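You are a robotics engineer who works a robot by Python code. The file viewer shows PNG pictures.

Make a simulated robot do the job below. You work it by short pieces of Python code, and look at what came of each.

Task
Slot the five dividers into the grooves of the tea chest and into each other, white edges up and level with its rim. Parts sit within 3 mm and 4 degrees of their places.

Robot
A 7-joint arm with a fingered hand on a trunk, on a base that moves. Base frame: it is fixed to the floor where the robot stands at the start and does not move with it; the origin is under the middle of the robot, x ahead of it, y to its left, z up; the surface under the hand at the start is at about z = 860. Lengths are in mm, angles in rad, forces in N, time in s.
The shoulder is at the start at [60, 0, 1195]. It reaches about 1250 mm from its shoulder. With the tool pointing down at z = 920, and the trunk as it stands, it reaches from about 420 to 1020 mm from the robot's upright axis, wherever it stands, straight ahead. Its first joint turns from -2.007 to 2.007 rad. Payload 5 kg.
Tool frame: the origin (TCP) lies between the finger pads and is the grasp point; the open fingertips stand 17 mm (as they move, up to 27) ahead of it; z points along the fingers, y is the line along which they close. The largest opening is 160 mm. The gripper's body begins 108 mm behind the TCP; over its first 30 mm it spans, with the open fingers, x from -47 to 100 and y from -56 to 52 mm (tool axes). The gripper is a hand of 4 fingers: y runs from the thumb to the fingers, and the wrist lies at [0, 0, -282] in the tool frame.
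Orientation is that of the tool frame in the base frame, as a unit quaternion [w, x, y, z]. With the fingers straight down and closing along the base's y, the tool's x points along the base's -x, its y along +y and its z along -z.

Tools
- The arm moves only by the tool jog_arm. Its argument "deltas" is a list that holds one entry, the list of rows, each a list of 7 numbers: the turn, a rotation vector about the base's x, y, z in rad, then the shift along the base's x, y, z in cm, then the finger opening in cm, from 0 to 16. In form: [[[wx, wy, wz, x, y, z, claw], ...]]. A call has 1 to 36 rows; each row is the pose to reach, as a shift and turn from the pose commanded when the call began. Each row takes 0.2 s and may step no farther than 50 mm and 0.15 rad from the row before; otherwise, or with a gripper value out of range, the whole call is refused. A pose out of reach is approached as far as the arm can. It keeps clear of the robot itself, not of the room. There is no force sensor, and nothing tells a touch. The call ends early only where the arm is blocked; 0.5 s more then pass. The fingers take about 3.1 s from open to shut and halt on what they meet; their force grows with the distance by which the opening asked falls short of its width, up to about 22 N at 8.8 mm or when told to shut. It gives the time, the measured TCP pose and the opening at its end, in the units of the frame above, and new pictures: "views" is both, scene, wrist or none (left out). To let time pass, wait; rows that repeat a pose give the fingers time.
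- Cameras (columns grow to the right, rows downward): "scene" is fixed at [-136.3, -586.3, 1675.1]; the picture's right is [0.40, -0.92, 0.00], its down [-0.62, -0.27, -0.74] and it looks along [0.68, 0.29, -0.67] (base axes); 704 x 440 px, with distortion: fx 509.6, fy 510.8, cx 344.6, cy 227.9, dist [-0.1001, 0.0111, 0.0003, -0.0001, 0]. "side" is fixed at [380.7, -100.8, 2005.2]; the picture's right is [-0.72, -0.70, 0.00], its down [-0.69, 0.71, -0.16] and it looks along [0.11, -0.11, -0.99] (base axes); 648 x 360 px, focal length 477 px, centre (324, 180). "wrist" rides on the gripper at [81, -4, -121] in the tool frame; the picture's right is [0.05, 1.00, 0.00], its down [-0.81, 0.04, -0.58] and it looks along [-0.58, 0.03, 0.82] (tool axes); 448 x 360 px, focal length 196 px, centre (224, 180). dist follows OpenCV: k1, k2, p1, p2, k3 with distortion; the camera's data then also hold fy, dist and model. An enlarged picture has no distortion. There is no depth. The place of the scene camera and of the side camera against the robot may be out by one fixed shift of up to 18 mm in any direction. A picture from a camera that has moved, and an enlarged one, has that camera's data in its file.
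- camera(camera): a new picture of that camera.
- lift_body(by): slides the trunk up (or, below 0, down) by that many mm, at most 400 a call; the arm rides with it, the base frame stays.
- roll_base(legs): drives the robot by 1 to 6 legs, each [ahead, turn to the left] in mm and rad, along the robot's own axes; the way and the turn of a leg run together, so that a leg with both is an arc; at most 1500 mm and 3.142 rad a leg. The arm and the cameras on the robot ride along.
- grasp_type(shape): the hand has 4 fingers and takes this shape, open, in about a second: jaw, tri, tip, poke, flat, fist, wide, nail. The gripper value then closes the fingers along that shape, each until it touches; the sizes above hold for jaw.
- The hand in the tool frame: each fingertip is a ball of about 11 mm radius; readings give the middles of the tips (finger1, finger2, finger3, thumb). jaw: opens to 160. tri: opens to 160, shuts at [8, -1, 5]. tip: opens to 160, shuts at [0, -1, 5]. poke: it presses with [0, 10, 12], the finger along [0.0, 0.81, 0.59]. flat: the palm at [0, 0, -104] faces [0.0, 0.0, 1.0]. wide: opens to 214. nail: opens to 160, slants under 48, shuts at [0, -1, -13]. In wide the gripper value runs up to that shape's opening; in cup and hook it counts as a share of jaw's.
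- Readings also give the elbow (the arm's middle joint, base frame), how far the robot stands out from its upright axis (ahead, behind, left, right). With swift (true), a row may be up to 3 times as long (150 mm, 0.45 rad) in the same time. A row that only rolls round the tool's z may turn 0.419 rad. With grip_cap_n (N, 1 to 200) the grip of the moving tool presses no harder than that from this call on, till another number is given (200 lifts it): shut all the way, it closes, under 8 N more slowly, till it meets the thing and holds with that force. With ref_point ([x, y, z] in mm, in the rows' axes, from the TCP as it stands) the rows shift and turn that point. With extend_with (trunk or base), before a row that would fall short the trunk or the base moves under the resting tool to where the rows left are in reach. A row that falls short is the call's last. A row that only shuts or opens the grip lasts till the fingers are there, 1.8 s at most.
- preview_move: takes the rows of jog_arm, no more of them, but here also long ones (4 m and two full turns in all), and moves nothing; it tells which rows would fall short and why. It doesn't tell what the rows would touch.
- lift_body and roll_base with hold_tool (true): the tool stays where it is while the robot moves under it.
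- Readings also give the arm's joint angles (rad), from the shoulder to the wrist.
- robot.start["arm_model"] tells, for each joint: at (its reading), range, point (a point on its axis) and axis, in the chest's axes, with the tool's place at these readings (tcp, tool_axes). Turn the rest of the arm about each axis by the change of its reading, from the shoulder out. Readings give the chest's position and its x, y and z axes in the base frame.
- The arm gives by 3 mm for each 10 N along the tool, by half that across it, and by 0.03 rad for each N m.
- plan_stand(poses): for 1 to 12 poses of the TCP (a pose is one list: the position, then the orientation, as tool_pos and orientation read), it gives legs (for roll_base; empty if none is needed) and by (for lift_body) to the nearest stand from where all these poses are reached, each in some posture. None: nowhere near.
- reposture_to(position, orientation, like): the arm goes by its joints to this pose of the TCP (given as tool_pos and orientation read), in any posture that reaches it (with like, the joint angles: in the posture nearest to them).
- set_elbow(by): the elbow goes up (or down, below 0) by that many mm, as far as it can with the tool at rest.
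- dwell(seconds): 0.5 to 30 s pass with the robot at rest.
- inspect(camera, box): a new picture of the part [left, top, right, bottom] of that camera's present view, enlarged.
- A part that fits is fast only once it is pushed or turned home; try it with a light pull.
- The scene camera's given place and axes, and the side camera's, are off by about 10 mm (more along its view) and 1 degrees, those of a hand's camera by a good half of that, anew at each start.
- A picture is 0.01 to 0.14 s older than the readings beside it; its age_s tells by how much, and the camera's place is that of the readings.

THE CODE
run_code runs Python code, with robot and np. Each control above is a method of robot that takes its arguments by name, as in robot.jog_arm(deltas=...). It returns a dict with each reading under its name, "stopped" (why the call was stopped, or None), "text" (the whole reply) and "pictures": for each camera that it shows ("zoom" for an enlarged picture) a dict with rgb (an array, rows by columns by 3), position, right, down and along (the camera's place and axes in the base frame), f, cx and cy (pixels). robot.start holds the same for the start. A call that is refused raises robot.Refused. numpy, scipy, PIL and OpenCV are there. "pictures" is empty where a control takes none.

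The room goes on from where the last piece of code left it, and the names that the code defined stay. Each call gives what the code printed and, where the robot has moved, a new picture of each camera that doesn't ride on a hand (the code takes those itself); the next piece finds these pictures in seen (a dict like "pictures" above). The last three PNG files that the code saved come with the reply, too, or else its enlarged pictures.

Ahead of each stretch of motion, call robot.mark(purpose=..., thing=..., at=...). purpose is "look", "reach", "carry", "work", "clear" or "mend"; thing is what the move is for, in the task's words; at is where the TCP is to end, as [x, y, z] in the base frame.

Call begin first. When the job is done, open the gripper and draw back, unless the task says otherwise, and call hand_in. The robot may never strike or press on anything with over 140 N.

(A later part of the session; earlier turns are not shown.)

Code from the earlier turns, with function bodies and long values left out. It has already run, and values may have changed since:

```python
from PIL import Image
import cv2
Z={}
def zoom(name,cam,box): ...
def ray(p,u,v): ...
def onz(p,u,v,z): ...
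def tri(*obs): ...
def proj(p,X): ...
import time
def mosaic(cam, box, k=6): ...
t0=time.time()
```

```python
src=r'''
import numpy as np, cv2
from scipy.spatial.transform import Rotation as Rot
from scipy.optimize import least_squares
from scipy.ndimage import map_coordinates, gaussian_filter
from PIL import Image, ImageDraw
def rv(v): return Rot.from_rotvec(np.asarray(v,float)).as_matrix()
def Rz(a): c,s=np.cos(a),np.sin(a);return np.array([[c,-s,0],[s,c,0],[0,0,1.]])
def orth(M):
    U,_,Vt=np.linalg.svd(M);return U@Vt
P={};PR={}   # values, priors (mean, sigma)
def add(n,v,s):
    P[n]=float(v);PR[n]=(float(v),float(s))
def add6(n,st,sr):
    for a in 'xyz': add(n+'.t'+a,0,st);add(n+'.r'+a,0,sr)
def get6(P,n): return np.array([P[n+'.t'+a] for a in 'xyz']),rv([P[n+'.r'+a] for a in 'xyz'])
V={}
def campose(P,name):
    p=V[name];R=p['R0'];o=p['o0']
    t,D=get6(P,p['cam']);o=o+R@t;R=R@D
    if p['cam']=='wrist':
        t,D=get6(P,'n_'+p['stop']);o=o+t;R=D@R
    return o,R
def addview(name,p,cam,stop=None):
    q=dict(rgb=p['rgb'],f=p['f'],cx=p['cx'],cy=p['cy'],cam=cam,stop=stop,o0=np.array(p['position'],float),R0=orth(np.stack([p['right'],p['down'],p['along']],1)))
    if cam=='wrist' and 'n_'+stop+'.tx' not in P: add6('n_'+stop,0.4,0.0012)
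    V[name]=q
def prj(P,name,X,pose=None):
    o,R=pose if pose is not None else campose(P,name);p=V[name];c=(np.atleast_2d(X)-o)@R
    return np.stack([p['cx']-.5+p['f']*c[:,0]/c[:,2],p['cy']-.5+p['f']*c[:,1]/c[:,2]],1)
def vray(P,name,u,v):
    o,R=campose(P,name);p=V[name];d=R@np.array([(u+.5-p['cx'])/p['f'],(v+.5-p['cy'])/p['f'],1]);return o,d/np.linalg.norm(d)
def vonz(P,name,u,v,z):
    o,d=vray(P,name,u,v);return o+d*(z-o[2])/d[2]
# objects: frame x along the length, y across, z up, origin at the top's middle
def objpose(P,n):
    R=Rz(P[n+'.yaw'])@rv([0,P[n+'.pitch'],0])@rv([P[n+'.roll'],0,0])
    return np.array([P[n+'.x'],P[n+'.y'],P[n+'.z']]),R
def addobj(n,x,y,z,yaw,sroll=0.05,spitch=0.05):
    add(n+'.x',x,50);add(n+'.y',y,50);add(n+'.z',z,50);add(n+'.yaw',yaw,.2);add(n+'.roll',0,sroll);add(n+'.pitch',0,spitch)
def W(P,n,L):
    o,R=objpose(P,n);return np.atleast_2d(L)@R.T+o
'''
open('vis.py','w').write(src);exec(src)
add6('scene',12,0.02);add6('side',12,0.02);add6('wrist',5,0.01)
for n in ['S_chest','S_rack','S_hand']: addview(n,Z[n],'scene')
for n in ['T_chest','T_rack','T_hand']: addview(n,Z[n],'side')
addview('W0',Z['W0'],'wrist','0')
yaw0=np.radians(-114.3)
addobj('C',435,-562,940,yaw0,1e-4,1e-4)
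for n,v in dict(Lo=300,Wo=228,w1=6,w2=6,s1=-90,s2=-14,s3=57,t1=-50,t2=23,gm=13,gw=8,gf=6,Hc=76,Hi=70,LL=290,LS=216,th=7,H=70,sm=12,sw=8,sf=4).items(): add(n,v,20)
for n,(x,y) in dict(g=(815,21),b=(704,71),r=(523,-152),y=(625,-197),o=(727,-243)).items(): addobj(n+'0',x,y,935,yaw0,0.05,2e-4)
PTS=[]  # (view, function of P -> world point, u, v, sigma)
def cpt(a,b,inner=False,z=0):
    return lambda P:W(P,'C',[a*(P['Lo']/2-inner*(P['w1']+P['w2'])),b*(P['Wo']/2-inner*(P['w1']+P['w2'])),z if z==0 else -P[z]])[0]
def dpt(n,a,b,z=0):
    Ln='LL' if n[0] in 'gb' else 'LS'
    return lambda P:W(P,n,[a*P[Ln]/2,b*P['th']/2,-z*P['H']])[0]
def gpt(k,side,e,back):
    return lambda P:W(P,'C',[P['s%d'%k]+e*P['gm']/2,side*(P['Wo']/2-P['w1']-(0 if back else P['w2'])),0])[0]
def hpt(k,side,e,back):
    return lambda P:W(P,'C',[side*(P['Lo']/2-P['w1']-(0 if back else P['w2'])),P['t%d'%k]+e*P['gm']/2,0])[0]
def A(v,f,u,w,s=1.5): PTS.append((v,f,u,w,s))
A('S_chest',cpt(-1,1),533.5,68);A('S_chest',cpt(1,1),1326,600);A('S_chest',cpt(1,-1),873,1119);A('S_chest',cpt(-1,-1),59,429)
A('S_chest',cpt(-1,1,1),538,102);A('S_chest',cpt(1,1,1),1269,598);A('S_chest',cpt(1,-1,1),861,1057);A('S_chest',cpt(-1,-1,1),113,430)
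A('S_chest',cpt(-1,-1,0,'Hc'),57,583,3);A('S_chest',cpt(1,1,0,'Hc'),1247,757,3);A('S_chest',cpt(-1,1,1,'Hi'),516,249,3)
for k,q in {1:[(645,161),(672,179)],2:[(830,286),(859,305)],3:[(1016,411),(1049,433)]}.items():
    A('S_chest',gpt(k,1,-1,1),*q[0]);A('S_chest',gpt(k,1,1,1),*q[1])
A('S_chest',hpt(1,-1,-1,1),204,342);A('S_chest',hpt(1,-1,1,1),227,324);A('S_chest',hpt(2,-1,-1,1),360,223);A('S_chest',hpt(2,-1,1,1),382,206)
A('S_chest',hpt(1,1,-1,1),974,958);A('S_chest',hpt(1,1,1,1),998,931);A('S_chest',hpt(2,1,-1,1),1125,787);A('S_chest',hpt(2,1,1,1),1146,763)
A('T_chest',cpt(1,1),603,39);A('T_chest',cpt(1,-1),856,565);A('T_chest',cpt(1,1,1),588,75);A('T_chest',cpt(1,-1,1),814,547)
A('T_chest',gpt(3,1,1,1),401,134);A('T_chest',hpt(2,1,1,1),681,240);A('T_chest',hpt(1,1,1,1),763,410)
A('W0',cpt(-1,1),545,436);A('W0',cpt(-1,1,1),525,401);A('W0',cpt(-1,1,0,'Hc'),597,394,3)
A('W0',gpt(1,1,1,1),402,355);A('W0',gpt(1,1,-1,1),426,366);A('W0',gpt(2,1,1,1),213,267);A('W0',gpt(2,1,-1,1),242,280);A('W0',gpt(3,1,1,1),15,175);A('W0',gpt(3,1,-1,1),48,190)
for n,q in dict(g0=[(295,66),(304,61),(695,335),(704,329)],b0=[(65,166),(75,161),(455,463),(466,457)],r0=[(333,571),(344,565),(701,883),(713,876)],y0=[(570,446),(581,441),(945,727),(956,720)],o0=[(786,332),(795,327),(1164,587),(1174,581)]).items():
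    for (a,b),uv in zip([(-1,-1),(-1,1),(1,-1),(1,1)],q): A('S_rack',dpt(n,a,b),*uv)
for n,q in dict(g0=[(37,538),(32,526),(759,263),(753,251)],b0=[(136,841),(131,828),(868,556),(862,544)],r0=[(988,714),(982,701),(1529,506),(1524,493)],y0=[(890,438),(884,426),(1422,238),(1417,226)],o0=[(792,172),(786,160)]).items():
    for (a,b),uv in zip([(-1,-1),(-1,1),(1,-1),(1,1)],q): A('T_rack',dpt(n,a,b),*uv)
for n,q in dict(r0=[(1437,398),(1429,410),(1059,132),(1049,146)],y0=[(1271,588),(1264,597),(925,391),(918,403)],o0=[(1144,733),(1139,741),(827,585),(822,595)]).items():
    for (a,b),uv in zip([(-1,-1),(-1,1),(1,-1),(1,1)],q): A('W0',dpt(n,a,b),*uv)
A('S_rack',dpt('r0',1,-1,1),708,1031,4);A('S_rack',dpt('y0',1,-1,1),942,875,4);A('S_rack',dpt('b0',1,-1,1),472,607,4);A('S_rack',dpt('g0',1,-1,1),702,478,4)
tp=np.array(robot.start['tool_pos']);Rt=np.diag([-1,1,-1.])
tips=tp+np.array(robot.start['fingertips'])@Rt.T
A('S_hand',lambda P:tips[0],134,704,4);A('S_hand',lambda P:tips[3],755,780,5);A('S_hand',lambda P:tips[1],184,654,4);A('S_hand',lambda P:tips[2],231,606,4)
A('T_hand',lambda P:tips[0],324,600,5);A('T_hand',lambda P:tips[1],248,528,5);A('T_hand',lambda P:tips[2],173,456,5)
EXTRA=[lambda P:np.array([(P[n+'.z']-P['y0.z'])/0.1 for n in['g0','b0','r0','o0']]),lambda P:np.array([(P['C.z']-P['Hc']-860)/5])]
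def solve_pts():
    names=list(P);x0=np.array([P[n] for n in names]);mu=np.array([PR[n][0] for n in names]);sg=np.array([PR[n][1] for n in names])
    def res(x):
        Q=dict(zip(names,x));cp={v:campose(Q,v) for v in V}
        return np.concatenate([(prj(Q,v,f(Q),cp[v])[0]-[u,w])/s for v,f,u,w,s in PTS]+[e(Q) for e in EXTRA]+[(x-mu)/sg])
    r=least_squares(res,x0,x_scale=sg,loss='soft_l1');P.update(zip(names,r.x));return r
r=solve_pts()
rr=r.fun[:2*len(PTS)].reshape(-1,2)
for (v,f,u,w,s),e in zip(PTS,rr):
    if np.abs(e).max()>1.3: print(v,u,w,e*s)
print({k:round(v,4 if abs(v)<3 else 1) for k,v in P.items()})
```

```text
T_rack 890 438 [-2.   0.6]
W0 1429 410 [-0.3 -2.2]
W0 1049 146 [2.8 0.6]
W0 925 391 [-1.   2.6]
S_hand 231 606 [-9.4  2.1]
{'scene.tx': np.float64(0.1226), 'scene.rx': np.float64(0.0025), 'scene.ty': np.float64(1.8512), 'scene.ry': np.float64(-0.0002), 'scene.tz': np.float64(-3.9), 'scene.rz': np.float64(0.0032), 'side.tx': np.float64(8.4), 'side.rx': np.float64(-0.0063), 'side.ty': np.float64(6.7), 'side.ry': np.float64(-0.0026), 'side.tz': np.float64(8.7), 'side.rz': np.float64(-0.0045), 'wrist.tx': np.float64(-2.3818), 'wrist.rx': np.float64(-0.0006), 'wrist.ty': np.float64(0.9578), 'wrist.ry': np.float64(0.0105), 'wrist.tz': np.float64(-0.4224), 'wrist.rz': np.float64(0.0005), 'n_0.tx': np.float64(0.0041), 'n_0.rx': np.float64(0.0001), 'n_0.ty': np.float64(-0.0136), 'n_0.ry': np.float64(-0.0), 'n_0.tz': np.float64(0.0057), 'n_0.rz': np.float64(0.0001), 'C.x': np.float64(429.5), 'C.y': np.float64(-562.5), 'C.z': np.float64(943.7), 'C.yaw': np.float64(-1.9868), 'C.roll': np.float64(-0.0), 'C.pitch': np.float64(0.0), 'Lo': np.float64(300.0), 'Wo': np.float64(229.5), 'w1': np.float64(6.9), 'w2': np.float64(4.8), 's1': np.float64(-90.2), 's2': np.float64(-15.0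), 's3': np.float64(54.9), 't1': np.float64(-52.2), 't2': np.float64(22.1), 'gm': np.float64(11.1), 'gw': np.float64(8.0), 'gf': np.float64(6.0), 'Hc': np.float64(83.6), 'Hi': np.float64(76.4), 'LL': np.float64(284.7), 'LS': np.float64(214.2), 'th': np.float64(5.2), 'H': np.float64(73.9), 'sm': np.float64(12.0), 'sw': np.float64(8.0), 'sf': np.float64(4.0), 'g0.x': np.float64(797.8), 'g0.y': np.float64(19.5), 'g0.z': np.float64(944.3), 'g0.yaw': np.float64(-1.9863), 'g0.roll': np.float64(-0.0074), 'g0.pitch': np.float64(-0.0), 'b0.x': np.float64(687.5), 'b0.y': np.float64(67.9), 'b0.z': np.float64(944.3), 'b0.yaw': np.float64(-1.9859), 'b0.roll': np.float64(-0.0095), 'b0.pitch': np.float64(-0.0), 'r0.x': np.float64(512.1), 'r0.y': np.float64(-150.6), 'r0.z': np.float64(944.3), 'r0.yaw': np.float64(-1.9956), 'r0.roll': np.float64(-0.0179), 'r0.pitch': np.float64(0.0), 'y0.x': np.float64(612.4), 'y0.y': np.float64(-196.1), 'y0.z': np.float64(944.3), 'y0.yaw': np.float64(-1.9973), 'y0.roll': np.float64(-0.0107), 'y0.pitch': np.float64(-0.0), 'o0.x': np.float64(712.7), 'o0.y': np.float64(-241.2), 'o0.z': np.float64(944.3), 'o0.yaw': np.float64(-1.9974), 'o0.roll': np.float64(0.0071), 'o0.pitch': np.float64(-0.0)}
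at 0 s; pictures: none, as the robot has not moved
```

```python
src2=r'''
# slots: (index of chest groove parameter, sign, 'T'op or 'B'ottom) along the divider's own x (left->right as it stood in the rack)
SL={'g':[('s1',1,'B'),('s2',1,'T'),('s3',1,'T')],'b':[('s3',-1,'B'),('s2',-1,'T'),('s1',-1,'B')],
    'y':[('t1',1,'T'),('t2',1,'T')],'r':[('t1',1,'B'),('t2',1,'T')],'o':[('t2',-1,'B'),('t1',-1,'B')]}
def geom(P,n):
    E=[];B=[]
    if n[0]=='C':
        a,b=P['Lo']/2,P['Wo']/2;a1,b1=a-P['w1'],b-P['w1'];a2,b2=a1-P['w2'],b1-P['w2'];gm,gw,gf,Hc,Hi=P['gm']/2,P['gw']/2,P['gf'],P['Hc'],P['Hi']
        for ax,(L,L2,D,D1,D2,gs) in enumerate([(a,a2,b,b1,b2,[P['s1'],P['s2'],P['s3']]),(b,b2,a,a1,a2,[P['t1'],P['t2']])]):
            f=(lambda u,v,z:(u,v,z)) if ax==0 else (lambda u,v,z:(v,u,z))
            for s in(-1,1):
                cuts=np.linspace(-L,L,4)
                for i in range(3): E.append((f(cuts[i],s*D,0),f(cuts[i+1],s*D,0)))
                B.append((f(-L,s*D1,-Hc),f(L,s*D,0)))
                e=[-L2]+[g+k*gm for g in gs for k in(-1,1)]+[L2];e2=[-L2]+[g+k*gw for g in gs for k in(-1,1)]+[L2]
                for i in range(0,len(e),2):
                    E.append((f(e[i],s*D2,0),f(e[i+1],s*D2,0)));B.append((f(e[i],s*D2,-Hc),f(e[i+1],s*D1,0)));B.append((f(e2[i],s*D2,-Hc),f(e2[i+1],s*D1,-gf)))
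                for g in gs:
                    E.append((f(g-gm,s*D1,0),f(g+gm,s*D1,0)))
                    for k in(-1,1):
                        E.append((f(g+k*gm,s*D1,0),f(g+k*gm,s*D2,0)))
                        E.append((f(g+k*gw,s*D2,-gf-3),f(g+k*gw,s*D2,-Hi*.75)))
                        E.append((f(g+k*gm,s*D2,0),f(g+k*gw,s*D2,-gf)))
        for s in(-1,1):
            for k in(-1,1): E.append(((s*a,k*b,0),(s*a,k*b,-Hc*.8)))
    else:
        L=P['LL' if n[0] in 'gb' else 'LS']/2;h=P['th']/2;H=P['H'];sm,sw,sf=P['sm']/2,P['sw']/2,P['sf']
        sl=[(P[k]*s,t) for k,s,t in SL[n[0]]]
        B.append(((-L,-h,-H),(L,h,0)))
        for s in(-1,1):
            e=[-L]+[x+k*(sm if t=='T' else 0) for x,t in sl for k in(-1,1)]+[L]
            for i in range(0,len(e),2): E.append(((e[i],s*h,0),(e[i+1],s*h,0)))
            e=[-L+6]+[x+k*(sm+2 if t=='B' else 0) for x,t in sl for k in(-1,1)]+[L-6]
            for i in range(0,len(e),2): E.append(((e[i],s*h,-H),(e[i+1],s*h,-H)))
            E.append(((s*L,-h,0),(s*L,h,0)))
            for k in(-1,1):
                E.append(((s*L,k*h,-1),(s*L,k*h,-H*.45)));E.append(((s*L,k*h,-H*.45),(s*L,k*h,-H+10)))
            for x,t in sl:
                for k in(-1,1):
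                    if t=='T': E.append(((x+k*sw,s*h,-14),(x+k*sw,s*h,-H/2+2)))
                    else: E.append(((x+k*sw,s*h,-H/2-2),(x+k*sw,s*h,-H+9)))
        for x,t in sl:
            if t=='T':
                for k in(-1,1): E.append(((x+k*sm,-h,0),(x+k*sm,h,0)))
    return np.array(E,float),np.array(B,float)
def occluded(P,objs,o,X,caps=()):
    occ=np.zeros(len(X),bool)
    for n in objs:
        oo,R=objpose(P,n);_,B=geom(P,n);lo=B.min(1)+.12;hi=B.max(1)-.12
        ol=(o-oo)@R;D=(X-oo)@R-ol;D=np.where(np.abs(D)<1e-9,1e-9,D)
        t1=(lo[None]-ol)/D[:,None];t2=(hi[None]-ol)/D[:,None]
        tn=np.minimum(t1,t2).max(2);tf=np.maximum(t1,t2).min(2)
        occ|=((tn<tf)&(tn<1)&(tf>0)).any(1)
    for c,r in caps:
        D=X-o;l=np.linalg.norm(D,axis=1);t=((c-o)@D.T/l**2).clip(0,1);occ|=np.linalg.norm(o+D*t[:,None]-c,axis=1)<r
    return occ
OBJ={};MASK={};CAPS={};MEAS={};ONLY={}
def measure(v,win=4,thr=3.0,objs=None):
    p=V[v];o,R=campose(P,v)
    if 'lab' not in p: p['lab']=gaussian_filter(np.sqrt(p['rgb'].astype(np.float32)*255),(.7,.7,0));p['ok']=cv2.erode((p['rgb'].sum(2)>0).astype(np.uint8),np.ones((15,15),np.uint8),borderValue=0,borderType=cv2.BORDER_CONSTANT)
    ok=p['ok'].copy()
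    for poly in MASK.get(v,[]): cv2.fillPoly(ok,[np.array(poly,np.int32)],0)
    Hh,Ww=ok.shape;S=[]
    for n in OBJ[v]:
        E,_=geom(P,n)
        for i,(a,b) in enumerate(E):
            AB=W(P,n,[a,b])
            if (((AB-o)@R)[:,2]<20).any(): continue
            uv=prj(P,v,AB);l=np.linalg.norm(uv[1]-uv[0])
            if l<8 or l>8000: continue
            m=int(min(80,max(4,l/3)));t=np.linspace(2.5/l,1-2.5/l,m);X=AB[0]+t[:,None]*(AB[1]-AB[0]);q=prj(P,v,X)
            g=(q[:,0]>0)&(q[:,0]<Ww-1)&(q[:,1]>0)&(q[:,1]<Hh-1)
            g[g]=ok[q[g,1].astype(int),q[g,0].astype(int)]>0
            if g.any(): g[g]=~occluded(P,OBJ[v],o,X[g],CAPS.get(v,()))
            if g.sum()>=3: S.append((n,i,q[g],(uv[1]-uv[0])/l,uv))
    out=[];s=np.arange(-win-2,win+2.01,.25)
    for j,(n,i,q,d,uv) in enumerate(S):
        if v in ONLY and n not in ONLY[v]: continue
        nr=np.array([-d[1],d[0]]);keep=np.ones(len(q),bool);lim=np.tile([-win,win],(len(q),1)).astype(float)
        for k,(n2,i2,q2,d2,uv2) in enumerate(S):
            if k==j or abs(d@d2)<.9: continue
            n2r=np.array([-d2[1],d2[0]]);off=((uv2[0]-q)@n2r)/(nr@n2r);al=(q+off[:,None]*nr)@d2;a2=q2@d2
            inside=(al>a2.min())&(al<a2.max())
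            keep&=~(inside&(np.abs(off)<3.5))
            lim[:,1]=np.where(inside&(off>0),np.minimum(lim[:,1],off/2),lim[:,1]);lim[:,0]=np.where(inside&(off<0),np.maximum(lim[:,0],off/2),lim[:,0])
        q=q[keep];lim=lim[keep]
        if len(q)<3: continue
        pts=q[:,None]+s[None,:,None]*nr
        prof=np.stack([np.mean([map_coordinates(p['lab'][...,c],[pts[...,1]+e*d[1],pts[...,0]+e*d[0]],order=1,mode='nearest') for e in(-1,0,1)],0) for c in range(3)],-1)
        G=np.linalg.norm(prof[:,4:]-prof[:,:-4],axis=2);ss=s[2:-2];G=gaussian_filter(G,(0,1.5))
        Gm=np.where((ss>=lim[:,:1])&(ss<=lim[:,1:]),G,0);k=Gm.argmax(1).clip(1,len(ss)-2);ii=np.arange(len(q))
        g0,g1,g2=G[ii,k-1],G[ii,k],G[ii,k+1];good=(g1>thr)&(g1>=g0)&(g1>=g2)
        off=ss[k]+.25*.5*(g0-g2)/np.minimum(g0-2*g1+g2,-1e-6)
        if good.sum()<max(3,.4*len(q)): continue
        al=q@d;al0=al[good];of=off[good];c=np.array([0,np.median(of)]);am=al0.mean()
        for it,tol in enumerate((1.2,.7,.5,.5)):
            inl=np.abs(of-np.polyval(c,al0-am))<tol
            if inl.sum()<3: break
            c=np.polyfit(al0[inl]-am,of[inl],1) if np.ptp(al0[inl])>25 else np.array([0,of[inl].mean()])
        if inl.sum()<max(3,.4*len(q)): continue
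        qq=q[good][inl];aa=al0[inl];sg=.35*np.sqrt(1+12/inl.sum())*np.sqrt(1+(8/np.median(g1[good]))**2)
        for idx in (len(qq)//6,len(qq)-1-len(qq)//6): out.append((n,i,*(qq[idx]+np.polyval(c,aa[idx]-am)*nr),sg))
    MEAS[v]=out;return len(out)//2
def edge_res(Q,views,cache=None):
    G={};R_=[]
    for v in views:
        M=MEAS[v];cp=campose(Q,v)
        for n in sorted({m[0] for m in M}):
            if n not in G:
                E=geom(Q,n)[0];G[n]=W(Q,n,E.reshape(-1,3)).reshape(-1,2,3)
            a=np.array([m[1:] for m in M if m[0]==n]);uv=prj(Q,v,G[n][a[:,0].astype(int)].reshape(-1,3),cp).reshape(-1,2,2)
            d=uv[:,1]-uv[:,0];d/=np.linalg.norm(d,axis=1)[:,None];e=a[:,1:3]-uv[:,0]
            R_.append((d[:,0]*e[:,1]-d[:,1]*e[:,0])/a[:,3])
    return np.concatenate(R_)
HP=[];EXTRA2=[];COV={}
def solve(views=None,free=None,it=6):
    views=views or list(MEAS);names=[n for n in P if (free is None or free(n))]
    mu=np.array([PR[n][0] for n in names]);sg=np.array([PR[n][1] for n in names]);x=np.array([P[n] for n in names])
    def res(x):
        Q=dict(P);Q.update(zip(names,x))
        e=edge_res(Q,views)
        return e,np.concatenate([(prj(Q,v,f(Q))[0]-[u,w])/s for v,f,u,w,s in HP]+[g(Q) for g in EXTRA2]+[(x-mu)/sg])
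    h=np.array([min(s*1e-2,1e-2 if s>.25 else 1e-5) for s in sg])
    for k in range(it):
        e,o=res(x);r=np.r_[e,o]
        if k%3==0:
            J=np.stack([(np.concatenate(res(x+h[i]*np.eye(len(x))[i]))-r)/h[i] for i in range(len(x))],1)
        w=np.r_[1/(1+(e/1.5)**2),np.ones(len(o))];Js=J*sg
        Hs=Js.T@(Js*w[:,None]);x=x-sg*np.linalg.solve(Hs,Js.T@(w*r))
    P.update(zip(names,map(float,x)));C=np.linalg.inv(Hs)*np.outer(sg,sg);COV.update(names=names,C=C)
    e,_=res(x);return len(e),float(np.median(np.abs(e))*1.48)
def show(pre,):
    sd=dict(zip(COV['names'],np.sqrt(np.diag(COV['C']))))
    for n in pre:
        ks=[k for k in P if (k.startswith(n+'.') if n else '.' not in k)]
        print(n,' '.join(('%s=%.2f(%.2f)'%((k.split('.')[-1],)+((np.degrees(P[k]),np.degrees(sd.get(k,0))) if (k.split('.')[-1] in('rx','ry','rz','yaw','roll','pitch')) else (P[k],sd.get(k,0))))) for k in ks))
def overlay(v,fn=None,crop=None,k=1,edges=True):
    im=V[v]['rgb'];x0,y0=0,0
    if crop: x0,y0=crop[:2];im=im[crop[1]:crop[3],crop[0]:crop[2]]
    im=cv2.resize(im,None,fx=k,fy=k,interpolation=cv2.INTER_CUBIC) if k!=1 else im.copy()
    o,R=campose(P,v);T=lambda q:((np.array(q)-[x0,y0]+.5)*k-.5)
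    for n in OBJ[v] if edges else []:
        for a,b in geom(P,n)[0]:
            AB=W(P,n,[a,b]);X=AB[0]+np.linspace(0,1,max(3,int(np.linalg.norm(b-a)/2)))[:,None]*(AB[1]-AB[0])
            X=X[((X-o)@R)[:,2]>20]
            if len(X)==0: continue
            for q in T(prj(P,v,X[~occluded(P,OBJ[v],o,X)])):
                if abs(q).max()<1e4: cv2.circle(im,(int(q[0]*16),int(q[1]*16)),10,(0,255,255),-1,cv2.LINE_AA,4)
    for m in MEAS.get(v,[]):
        q=T(m[2:4]);cv2.circle(im,(int(q[0]*16),int(q[1]*16)),36,(255,0,255),1,cv2.LINE_AA,4)
    Image.fromarray(im).save(fn or 'ov_'+v+'.png')
'''
open('vis2.py','w').write(src2);exec(src2)
P['sm']=10;P['sw']=7;P['gw']=7
D0=['g0','b0','r0','y0','o0']
OBJ.update(S_chest=['C'],T_chest=['C'],S_rack=D0,T_rack=D0,W0=['C']+D0)
MASK['T_chest']=[[(0,0),(60,0),(190,190),(600,810),(650,900),(0,900)]]
MASK['T_rack']=[[(1135,0),(1120,100),(1135,170),(1205,240),(1290,325),(1350,325),(1400,250),(1440,180),(1578,0)]]
MASK['W0']=[[(1355,500),(1480,480),(1480,800),(1250,800),(1295,680)]]
HP[:]=[p for p in PTS if p[0] in('S_hand','T_hand')]+[(v,f,u,w,s*2) for v,f,u,w,s in PTS if s==3]
EXTRA2[:]=EXTRA
for win in (4,3,2):
    print([measure(v,win) for v in OBJ]);t0=time.time();print(solve(),time.time()-t0)
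show(['','scene','side','wrist','C']+D0)
for v in ['S_chest','S_rack','W0']: overlay(v)
```

```text
[84, 43, 122, 105, 103]
(914, 0.5845796132627091) 0.30178213119506836
[84, 43, 123, 107, 104]
(922, 0.5536956480979872) 0.30454015731811523
[85, 43, 122, 107, 109]
(932, 0.5505955083393024) 0.3038291931152344
 Lo=299.81(1.69) Wo=229.83(1.30) w1=6.64(0.05) w2=5.16(0.05) s1=-90.05(0.51) s2=-15.02(0.09) s3=54.98(0.31) t1=-52.04(0.30) t2=22.02(0.13) gm=11.20(0.09) gw=7.25(0.07) gf=5.85(0.31) Hc=83.81(2.02) Hi=76.54(3.24) LL=284.21(1.61) LS=214.06(1.21) th=5.96(0.04) H=74.40(0.44) sm=11.19(0.10) sw=7.02(0.09) sf=4.00(20.00)
scene tx=-0.20(4.75) rx=0.09(0.02) ty=0.59(1.17) ry=0.03(0.26) tz=-3.34(5.16) rz=0.20(0.24)
side tx=6.96(1.60) rx=-0.04(0.04) ty=12.61(1.05) ry=-0.07(0.06) tz=10.82(4.70) rz=-0.20(0.34)
wrist tx=-1.57(0.91) rx=-0.08(0.08) ty=0.80(0.83) ry=0.54(0.21) tz=-0.74(1.51) rz=-0.07(0.29)
C x=429.50(2.39) y=-562.35(1.97) z=944.34(1.73) yaw=-113.86(0.35) roll=0.00(0.01) pitch=0.00(0.01)
g0 x=797.61(2.26) y=18.93(2.11) z=944.37(1.73) yaw=-113.87(0.35) roll=-0.17(0.07) pitch=0.00(0.01)
b0 x=687.92(2.14) y=67.50(1.98) z=944.30(1.73) yaw=-113.86(0.35) roll=-0.20(0.06) pitch=-0.00(0.01)
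r0 x=512.34(0.97) y=-150.51(0.82) z=944.48(1.73) yaw=-114.45(0.35) roll=0.00(0.06) pitch=0.00(0.01)
y0 x=612.57(0.94) y=-196.09(0.72) z=944.39(1.73) yaw=-114.42(0.35) roll=-0.06(0.07) pitch=0.00(0.01)
o0 x=712.68(1.25) y=-241.62(1.14) z=944.42(1.73) yaw=-114.44(0.35) roll=-0.03(0.08) pitch=0.00(0.01)
at 0 s; pictures: ov_S_chest.png, ov_S_rack.png, ov_W0.png
```

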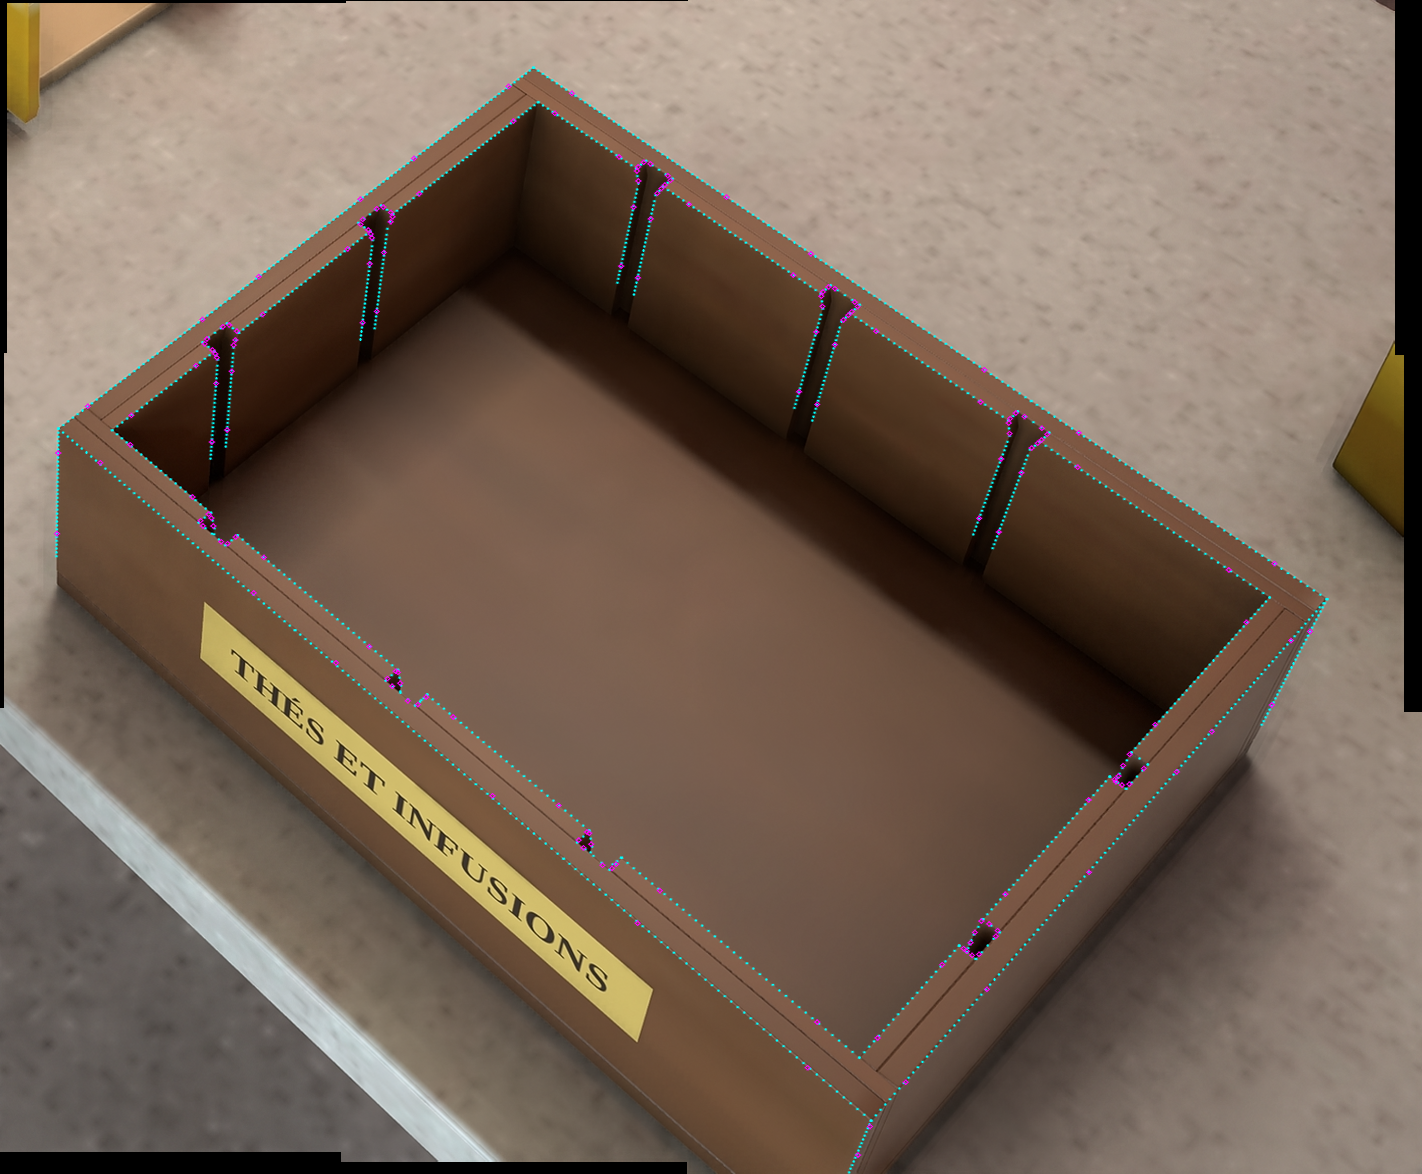

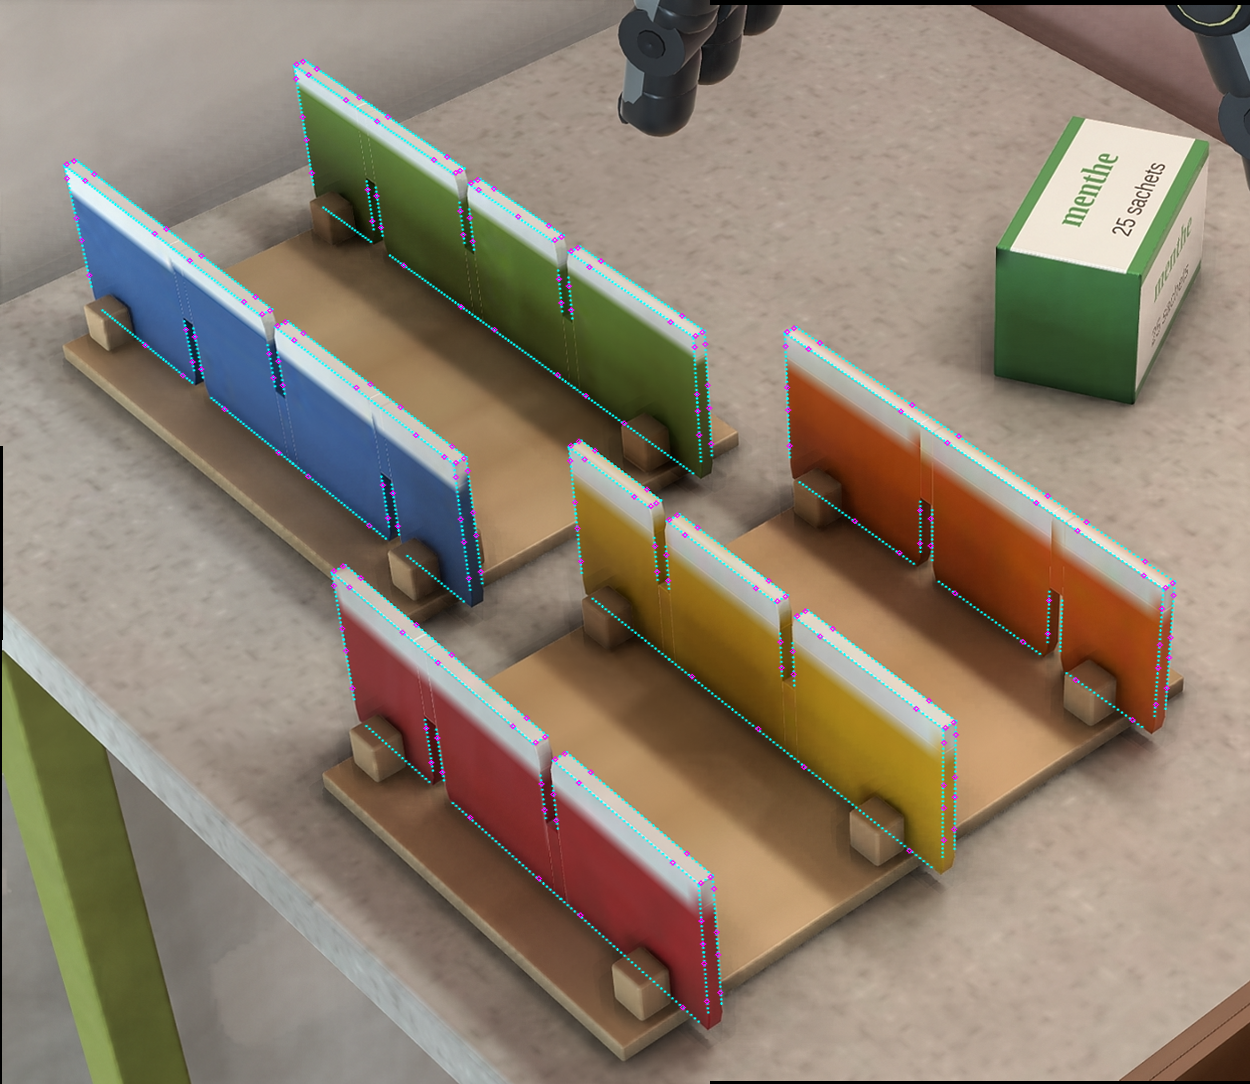

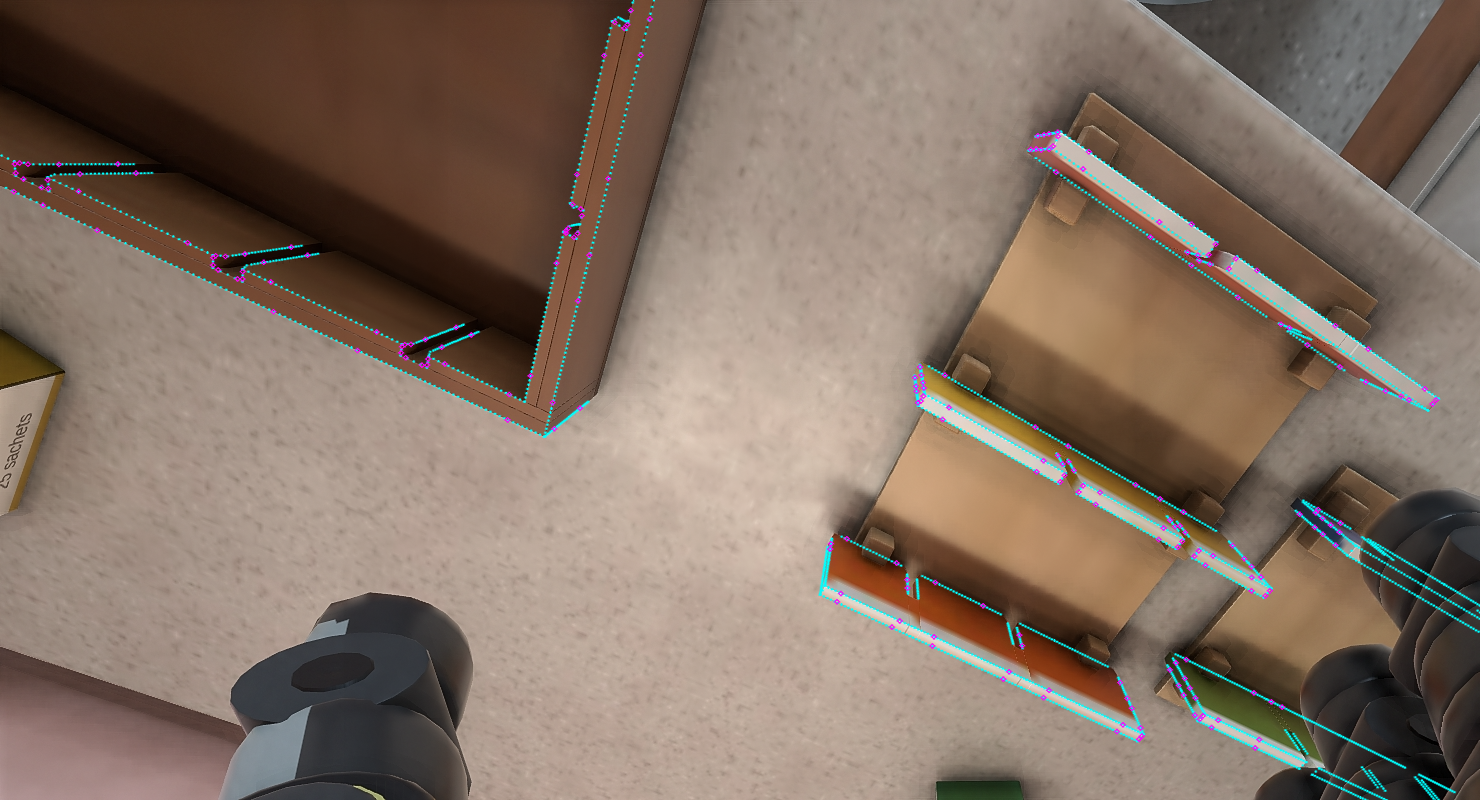

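```python
src3=r'''
from scipy.spatial.transform import Slerp
RT0=np.diag([-1,1,-1.])
def Rtool(yaw_x,tilt=0.):
    # tool x along base angle yaw_x, z down; tilt>0 raises the finger side
    return Rz(yaw_x-np.pi)@RT0@rv([-tilt,0,0])
def q2R(q): return Rot.from_quat([q[1],q[2],q[3],q[0]]).as_matrix()
LOG=[]
def rows_for(poses):
    rows=[]
    for p,R,g in poses:
        rows.append([*map(float,Rot.from_matrix(R@CMD['R'].T).as_rotvec()),*map(float,(p-CMD['p'])/10),float(g)/10])
    return rows
def report(r):
    print('t',r['clock'],'stopped',r['stopped'],'pos',r['tool_pos'],'cmd',CMD['p'],'rot err deg',np.round(np.degrees(Rot.from_matrix(q2R(r['orientation'])@CMD['R'].T).as_rotvec()),2).tolist(),'gap',r['finger_gap'])
    print(' tips',r['fingertips'],'q',r['joint angles'])
def run(poses,**kw):
    assert len(poses)<=36,len(poses)
    r=robot.jog_arm(deltas=[rows_for(poses)],**kw)
    CMD.update(p=np.array(poses[-1][0],float),R=poses[-1][1],g=poses[-1][2]);LOG.append(r);report(r)
    if r['stopped']: print(r['text'])
    return r
def ease(n,a=.3,b=.3):
    t=(np.arange(2000)+.5)/2000;v=np.minimum(1,np.minimum(np.sin(np.pi/2*np.clip(t/a,0,1)),np.sin(np.pi/2*np.clip((1-t)/b,0,1))))
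    s=np.r_[0,np.cumsum(v)];return np.interp(np.arange(1,n+1)/n,np.linspace(0,1,2001),s/s[-1])
def line(p1,R1,g,n,p0=None,R0=None,a=.3,b=.3):
    p0=CMD['p'] if p0 is None else p0;R0=CMD['R'] if R0 is None else R0;w=Rot.from_matrix(R1@R0.T).as_rotvec()
    return [(p0+s*(np.array(p1)-p0),rv(w*s)@R0,g) for s in ease(n,a,b)]
def check(poses):
    pp=[CMD['p']]+[p for p,_,_ in poses];RR=[CMD['R']]+[R for _,R,_ in poses]
    return len(poses),round(max(np.linalg.norm(a-b) for a,b in zip(pp,pp[1:])),1),round(max(Rot.from_matrix(a@b.T).magnitude() for a,b in zip(RR,RR[1:])),3)
'''
open('mot.py','w').write(src3);exec(src3)
CMD=dict(p=np.array([559.0,-307.5,1207.4]),R=RT0.copy(),g=160)
TILT=np.radians(3.5)
print(Rtool(np.radians(65.6),TILT).round(3).tolist())
def grasp_pose(n,x,up=0,flip=False,depth=13):
    R=Rtool(P[n+'.yaw']+(0 if flip else np.pi),TILT)
    c=W(P,n,[x,0,-depth+up])[0]      # middle between the pads
    return c-R@np.array([0,0,6.5]),R
p1,R1=grasp_pose('y0',6,up=55)
poses=line(p1,R1,34,19,a=.25,b=.3);print(p1,check(poses))
print(robot.preview_move(deltas=[rows_for(poses)])['text'])
```

```text
[[0.413, 0.909, 0.056], [0.911, -0.412, -0.025], [0.0, 0.061, -0.998]]
[ 609.8 -201.4  992.9] (19, np.float64(16.1), 0.131)
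every row is in reach
fingertips at the last pose, as now bent (base frame): [[705.0, -212.0, 992.0], [692.0, -239.0, 992.0], [680.0, -266.0, 992.0], [527.0, -164.0, 983.0]]
at 0 s; pictures: scene, side
```

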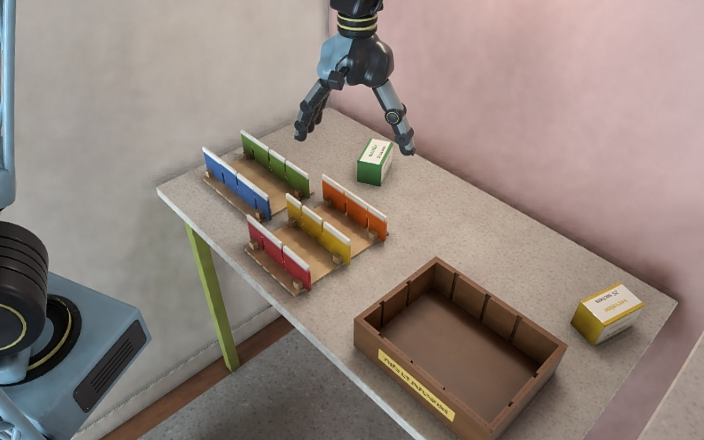

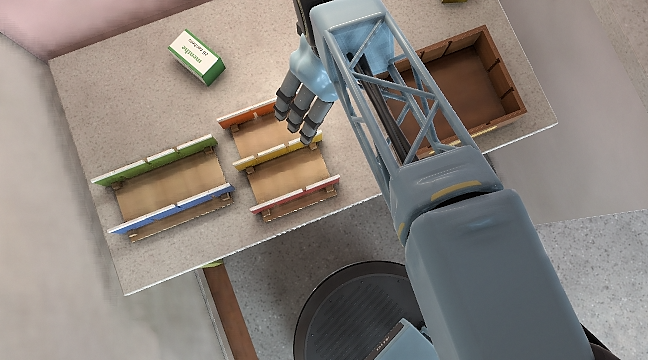

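```python
pg,Rg=grasp_pose('y0',6)
robot.mark(purpose='reach',thing='yellow divider',at=pg.tolist())
r=run(poses)
Z['W1']=mosaic('wrist',[0,0,448,360],k=3)
Image.fromarray(Z['W1']['rgb']).save('W1.png')
Z['S1']=mosaic('scene',[235,100,400,300]);Image.fromarray(Z['S1']['rgb']).save('S1.png')
print(r['text'])
```

```text
t 4.3 stopped None pos [610.0, -200.8, 992.7] cmd [ 609.8 -201.4  992.9] rot err deg [0.0, 0.35, 0.08] gap 35.1
 tips [[30.4, 27.6, 5.9], [-0.7, 28.7, 5.8], [-29.4, 27.8, 5.7], [0.4, -29.3, 4.7]] q [0.272, 0.469, -0.094, 2.044, 0.07, 0.574, 0.014]
clock: 4.3
tool_pos: [610.0, -200.8, 992.7]
orientation: [0.024, 0.84, 0.542, 0.014]
finger_gap: 35.1
shape: jaw
fingertips: [[30.4, 27.6, 5.9], [-0.7, 28.7, 5.8], [-29.4, 27.8, 5.7], [0.4, -29.3, 4.7]]
joint angles: [0.272, 0.469, -0.094, 2.044, 0.07, 0.574, 0.014]
elbow: [312.2, -75.6, 1618.3]
joints allow a turn about the tool's z of: [3.84, -4.014]
trunk travel left (down, up): [-550.0, 440.0]
robot x, y, heading: [2.2, 2.6, -0.0]
stands out: [694.0, 310.0, 350.0, 350.0]
chest position: [0.4, 0.1, 1195.3]
chest axes: [[1.0, 0.0, 0.0001], [0.0, 1.0, 0.0002], [-0.0001, -0.0002, 1.0]]
at 4 s; pictures: scene, side, W1.png, S1.png
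```

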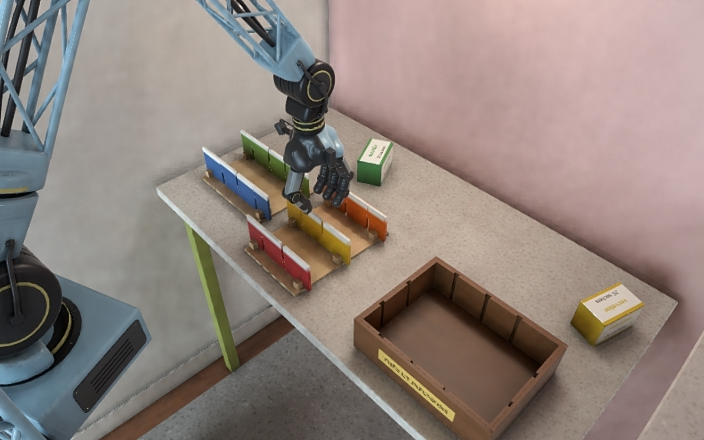

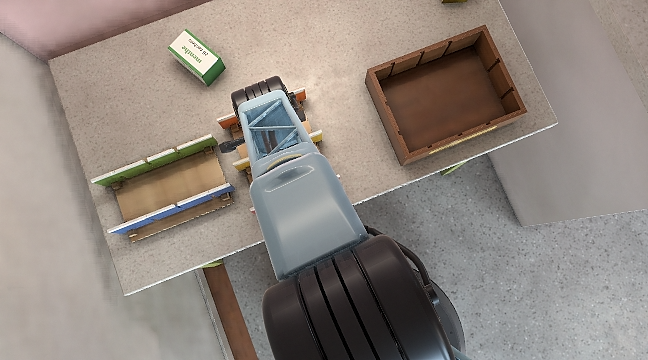

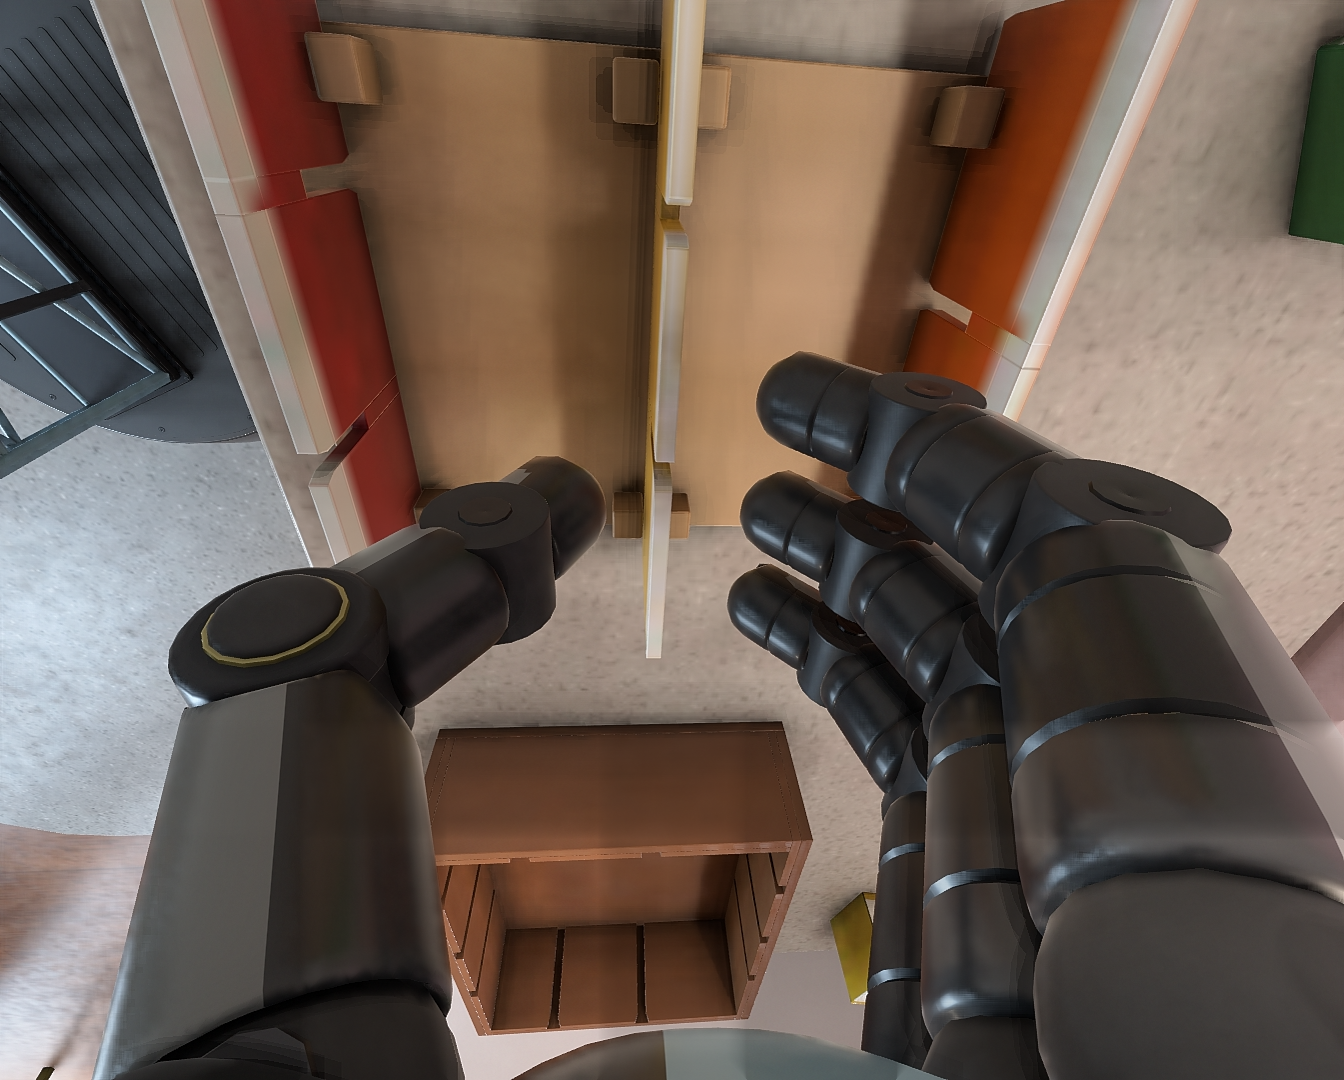

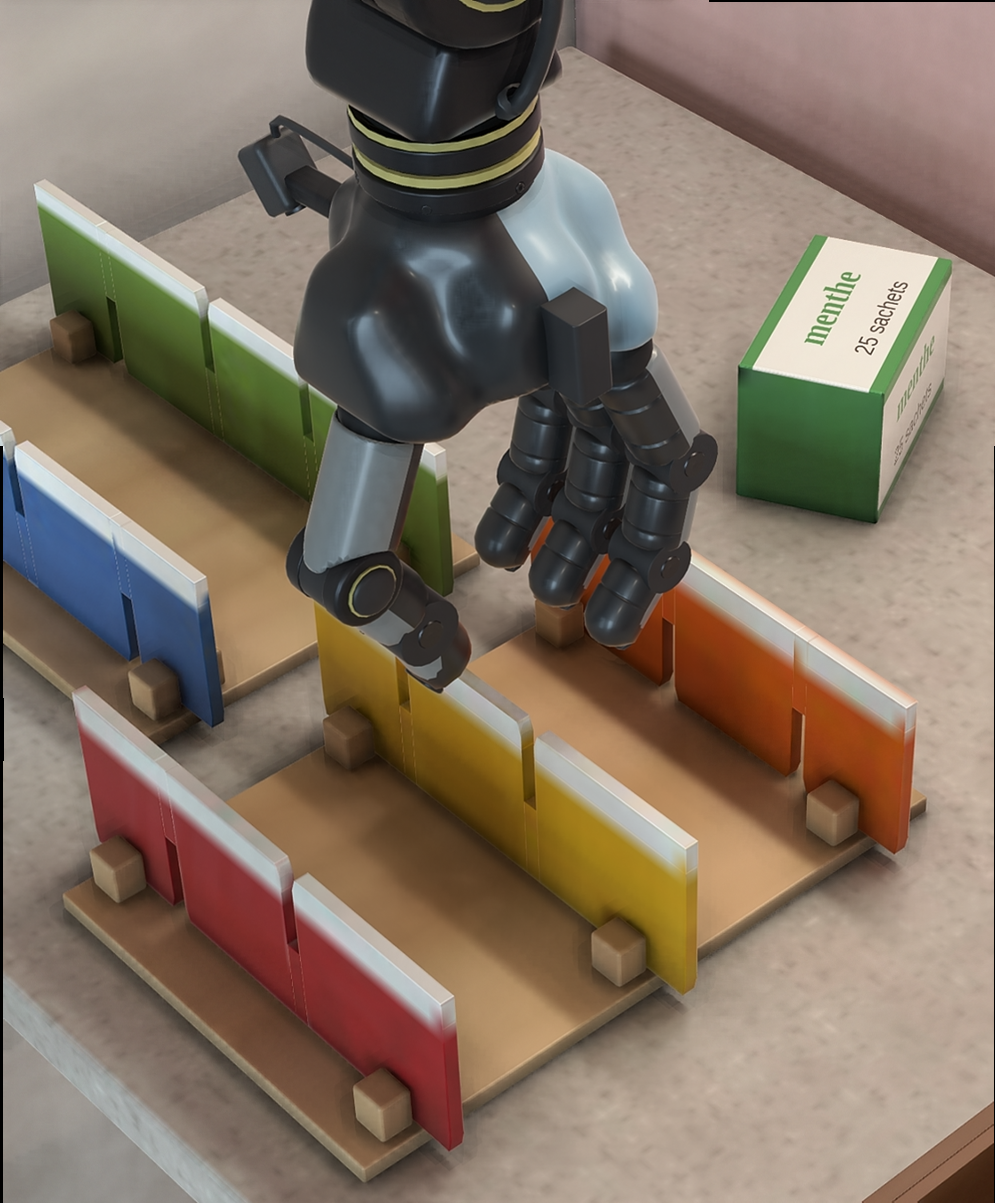

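```python
Z['T_chest2']=mosaic('side',[358,18,535,172])
addview('W1',Z['W1'],'wrist','1');addview('T_chest2',Z['T_chest2'],'side');addview('S1',Z['S1'],'scene')
OBJ['W1']=['C','r0','y0','o0'];OBJ['T_chest2']=['C']
MASK['W1']=[[(0,1080),(160,650),(410,490),(540,440),(615,480),(615,560),(560,640),(425,730),(465,1080)],[(750,350),(900,360),(1344,600),(1344,1080),(850,1080),(850,790),(715,600)]]
# nominal mount, from the start reading and this one
def mount(p,r):
    Rt=q2R(r['orientation']);Rc=orth(np.stack([p['right'],p['down'],p['along']],1));return Rt.T@(p['position']-r['tool_pos']),Rt.T@Rc
m0=mount(robot.start['pictures']['wrist'],robot.start);m1=mount(Z['W1'],LOG[0])
print(m0[0],m1[0],np.round(m0[1],4).tolist(),np.round(m1[1],4).tolist())
overlay('W1');measure('T_chest2',3)
for win in (9,5,3,2):
    print(measure('W1',win),solve())
show(['','scene','side','wrist','n_0','n_1','C']+D0)
overlay('W1','ov_W1b.png')
```

```text
[  79.9   -5.  -120.8] [  77.1   -3.1 -121.2] [[0.0527, -0.815, -0.577], [0.9986, 0.0432, 0.0301], [0.0004, -0.5778, 0.8162]] [[0.0514, -0.8165, -0.575], [0.9987, 0.0406, 0.0316], [-0.0025, -0.5759, 0.8175]]
67 (1230, 0.5550970391504002)
87 (1270, 0.5311338130477334)
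90 (1276, 0.5331183421675766)
86 (1268, 0.5332908388850701)
 Lo=299.15(0.72) Wo=229.31(0.55) w1=6.58(0.04) w2=5.17(0.03) s1=-89.84(0.22) s2=-14.98(0.05) s3=54.89(0.14) t1=-51.96(0.13) t2=21.98(0.06) gm=11.13(0.06) gw=7.20(0.06) gf=5.73(0.28) Hc=83.75(2.01) Hi=76.37(3.21) LL=283.68(0.70) LS=213.67(0.52) th=5.95(0.03) H=74.34(0.21) sm=11.16(0.08) sw=7.07(0.07) sf=4.00(20.00)
scene tx=-3.15(4.08) rx=0.10(0.02) ty=0.54(0.73) ry=0.23(0.21) tz=-1.87(2.33) rz=0.37(0.20)
side tx=6.38(1.51) rx=-0.02(0.03) ty=12.21(0.70) ry=-0.04(0.05) tz=12.36(2.17) rz=0.06(0.29)
wrist tx=-2.11(0.77) rx=-0.13(0.05) ty=0.28(0.60) ry=0.34(0.17) tz=-0.68(0.73) rz=0.14(0.24)
n_0 tx=0.06(0.39) rx=0.03(0.05) ty=0.29(0.37) ry=0.00(0.05) tz=0.16(0.38) rz=0.01(0.05)
n_1 tx=-0.24(0.38) rx=0.01(0.05) ty=0.18(0.39) ry=0.03(0.05) tz=-0.18(0.38) rz=-0.01(0.05)
C x=428.44(1.58) y=-561.93(1.19) z=945.00(0.92) yaw=-114.13(0.29) roll=0.00(0.01) pitch=0.00(0.01)
g0 x=798.61(1.54) y=16.54(1.27) z=944.95(0.92) yaw=-114.14(0.29) roll=-0.13(0.06) pitch=0.00(0.01)
b0 x=689.33(1.72) y=65.50(0.98) z=944.87(0.92) yaw=-114.13(0.29) roll=-0.16(0.06) pitch=-0.00(0.01)
r0 x=513.06(0.72) y=-151.30(0.58) z=945.06(0.92) yaw=-114.72(0.29) roll=0.03(0.04) pitch=0.00(0.01)
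y0 x=612.88(0.49) y=-197.24(0.35) z=944.97(0.92) yaw=-114.69(0.29) roll=0.01(0.05) pitch=0.00(0.01)
o0 x=712.68(0.47) y=-243.08(0.65) z=944.96(0.92) yaw=-114.71(0.29) roll=0.06(0.07) pitch=0.00(0.01)
at 4 s; pictures: ov_W1.png, ov_W1b.png
```

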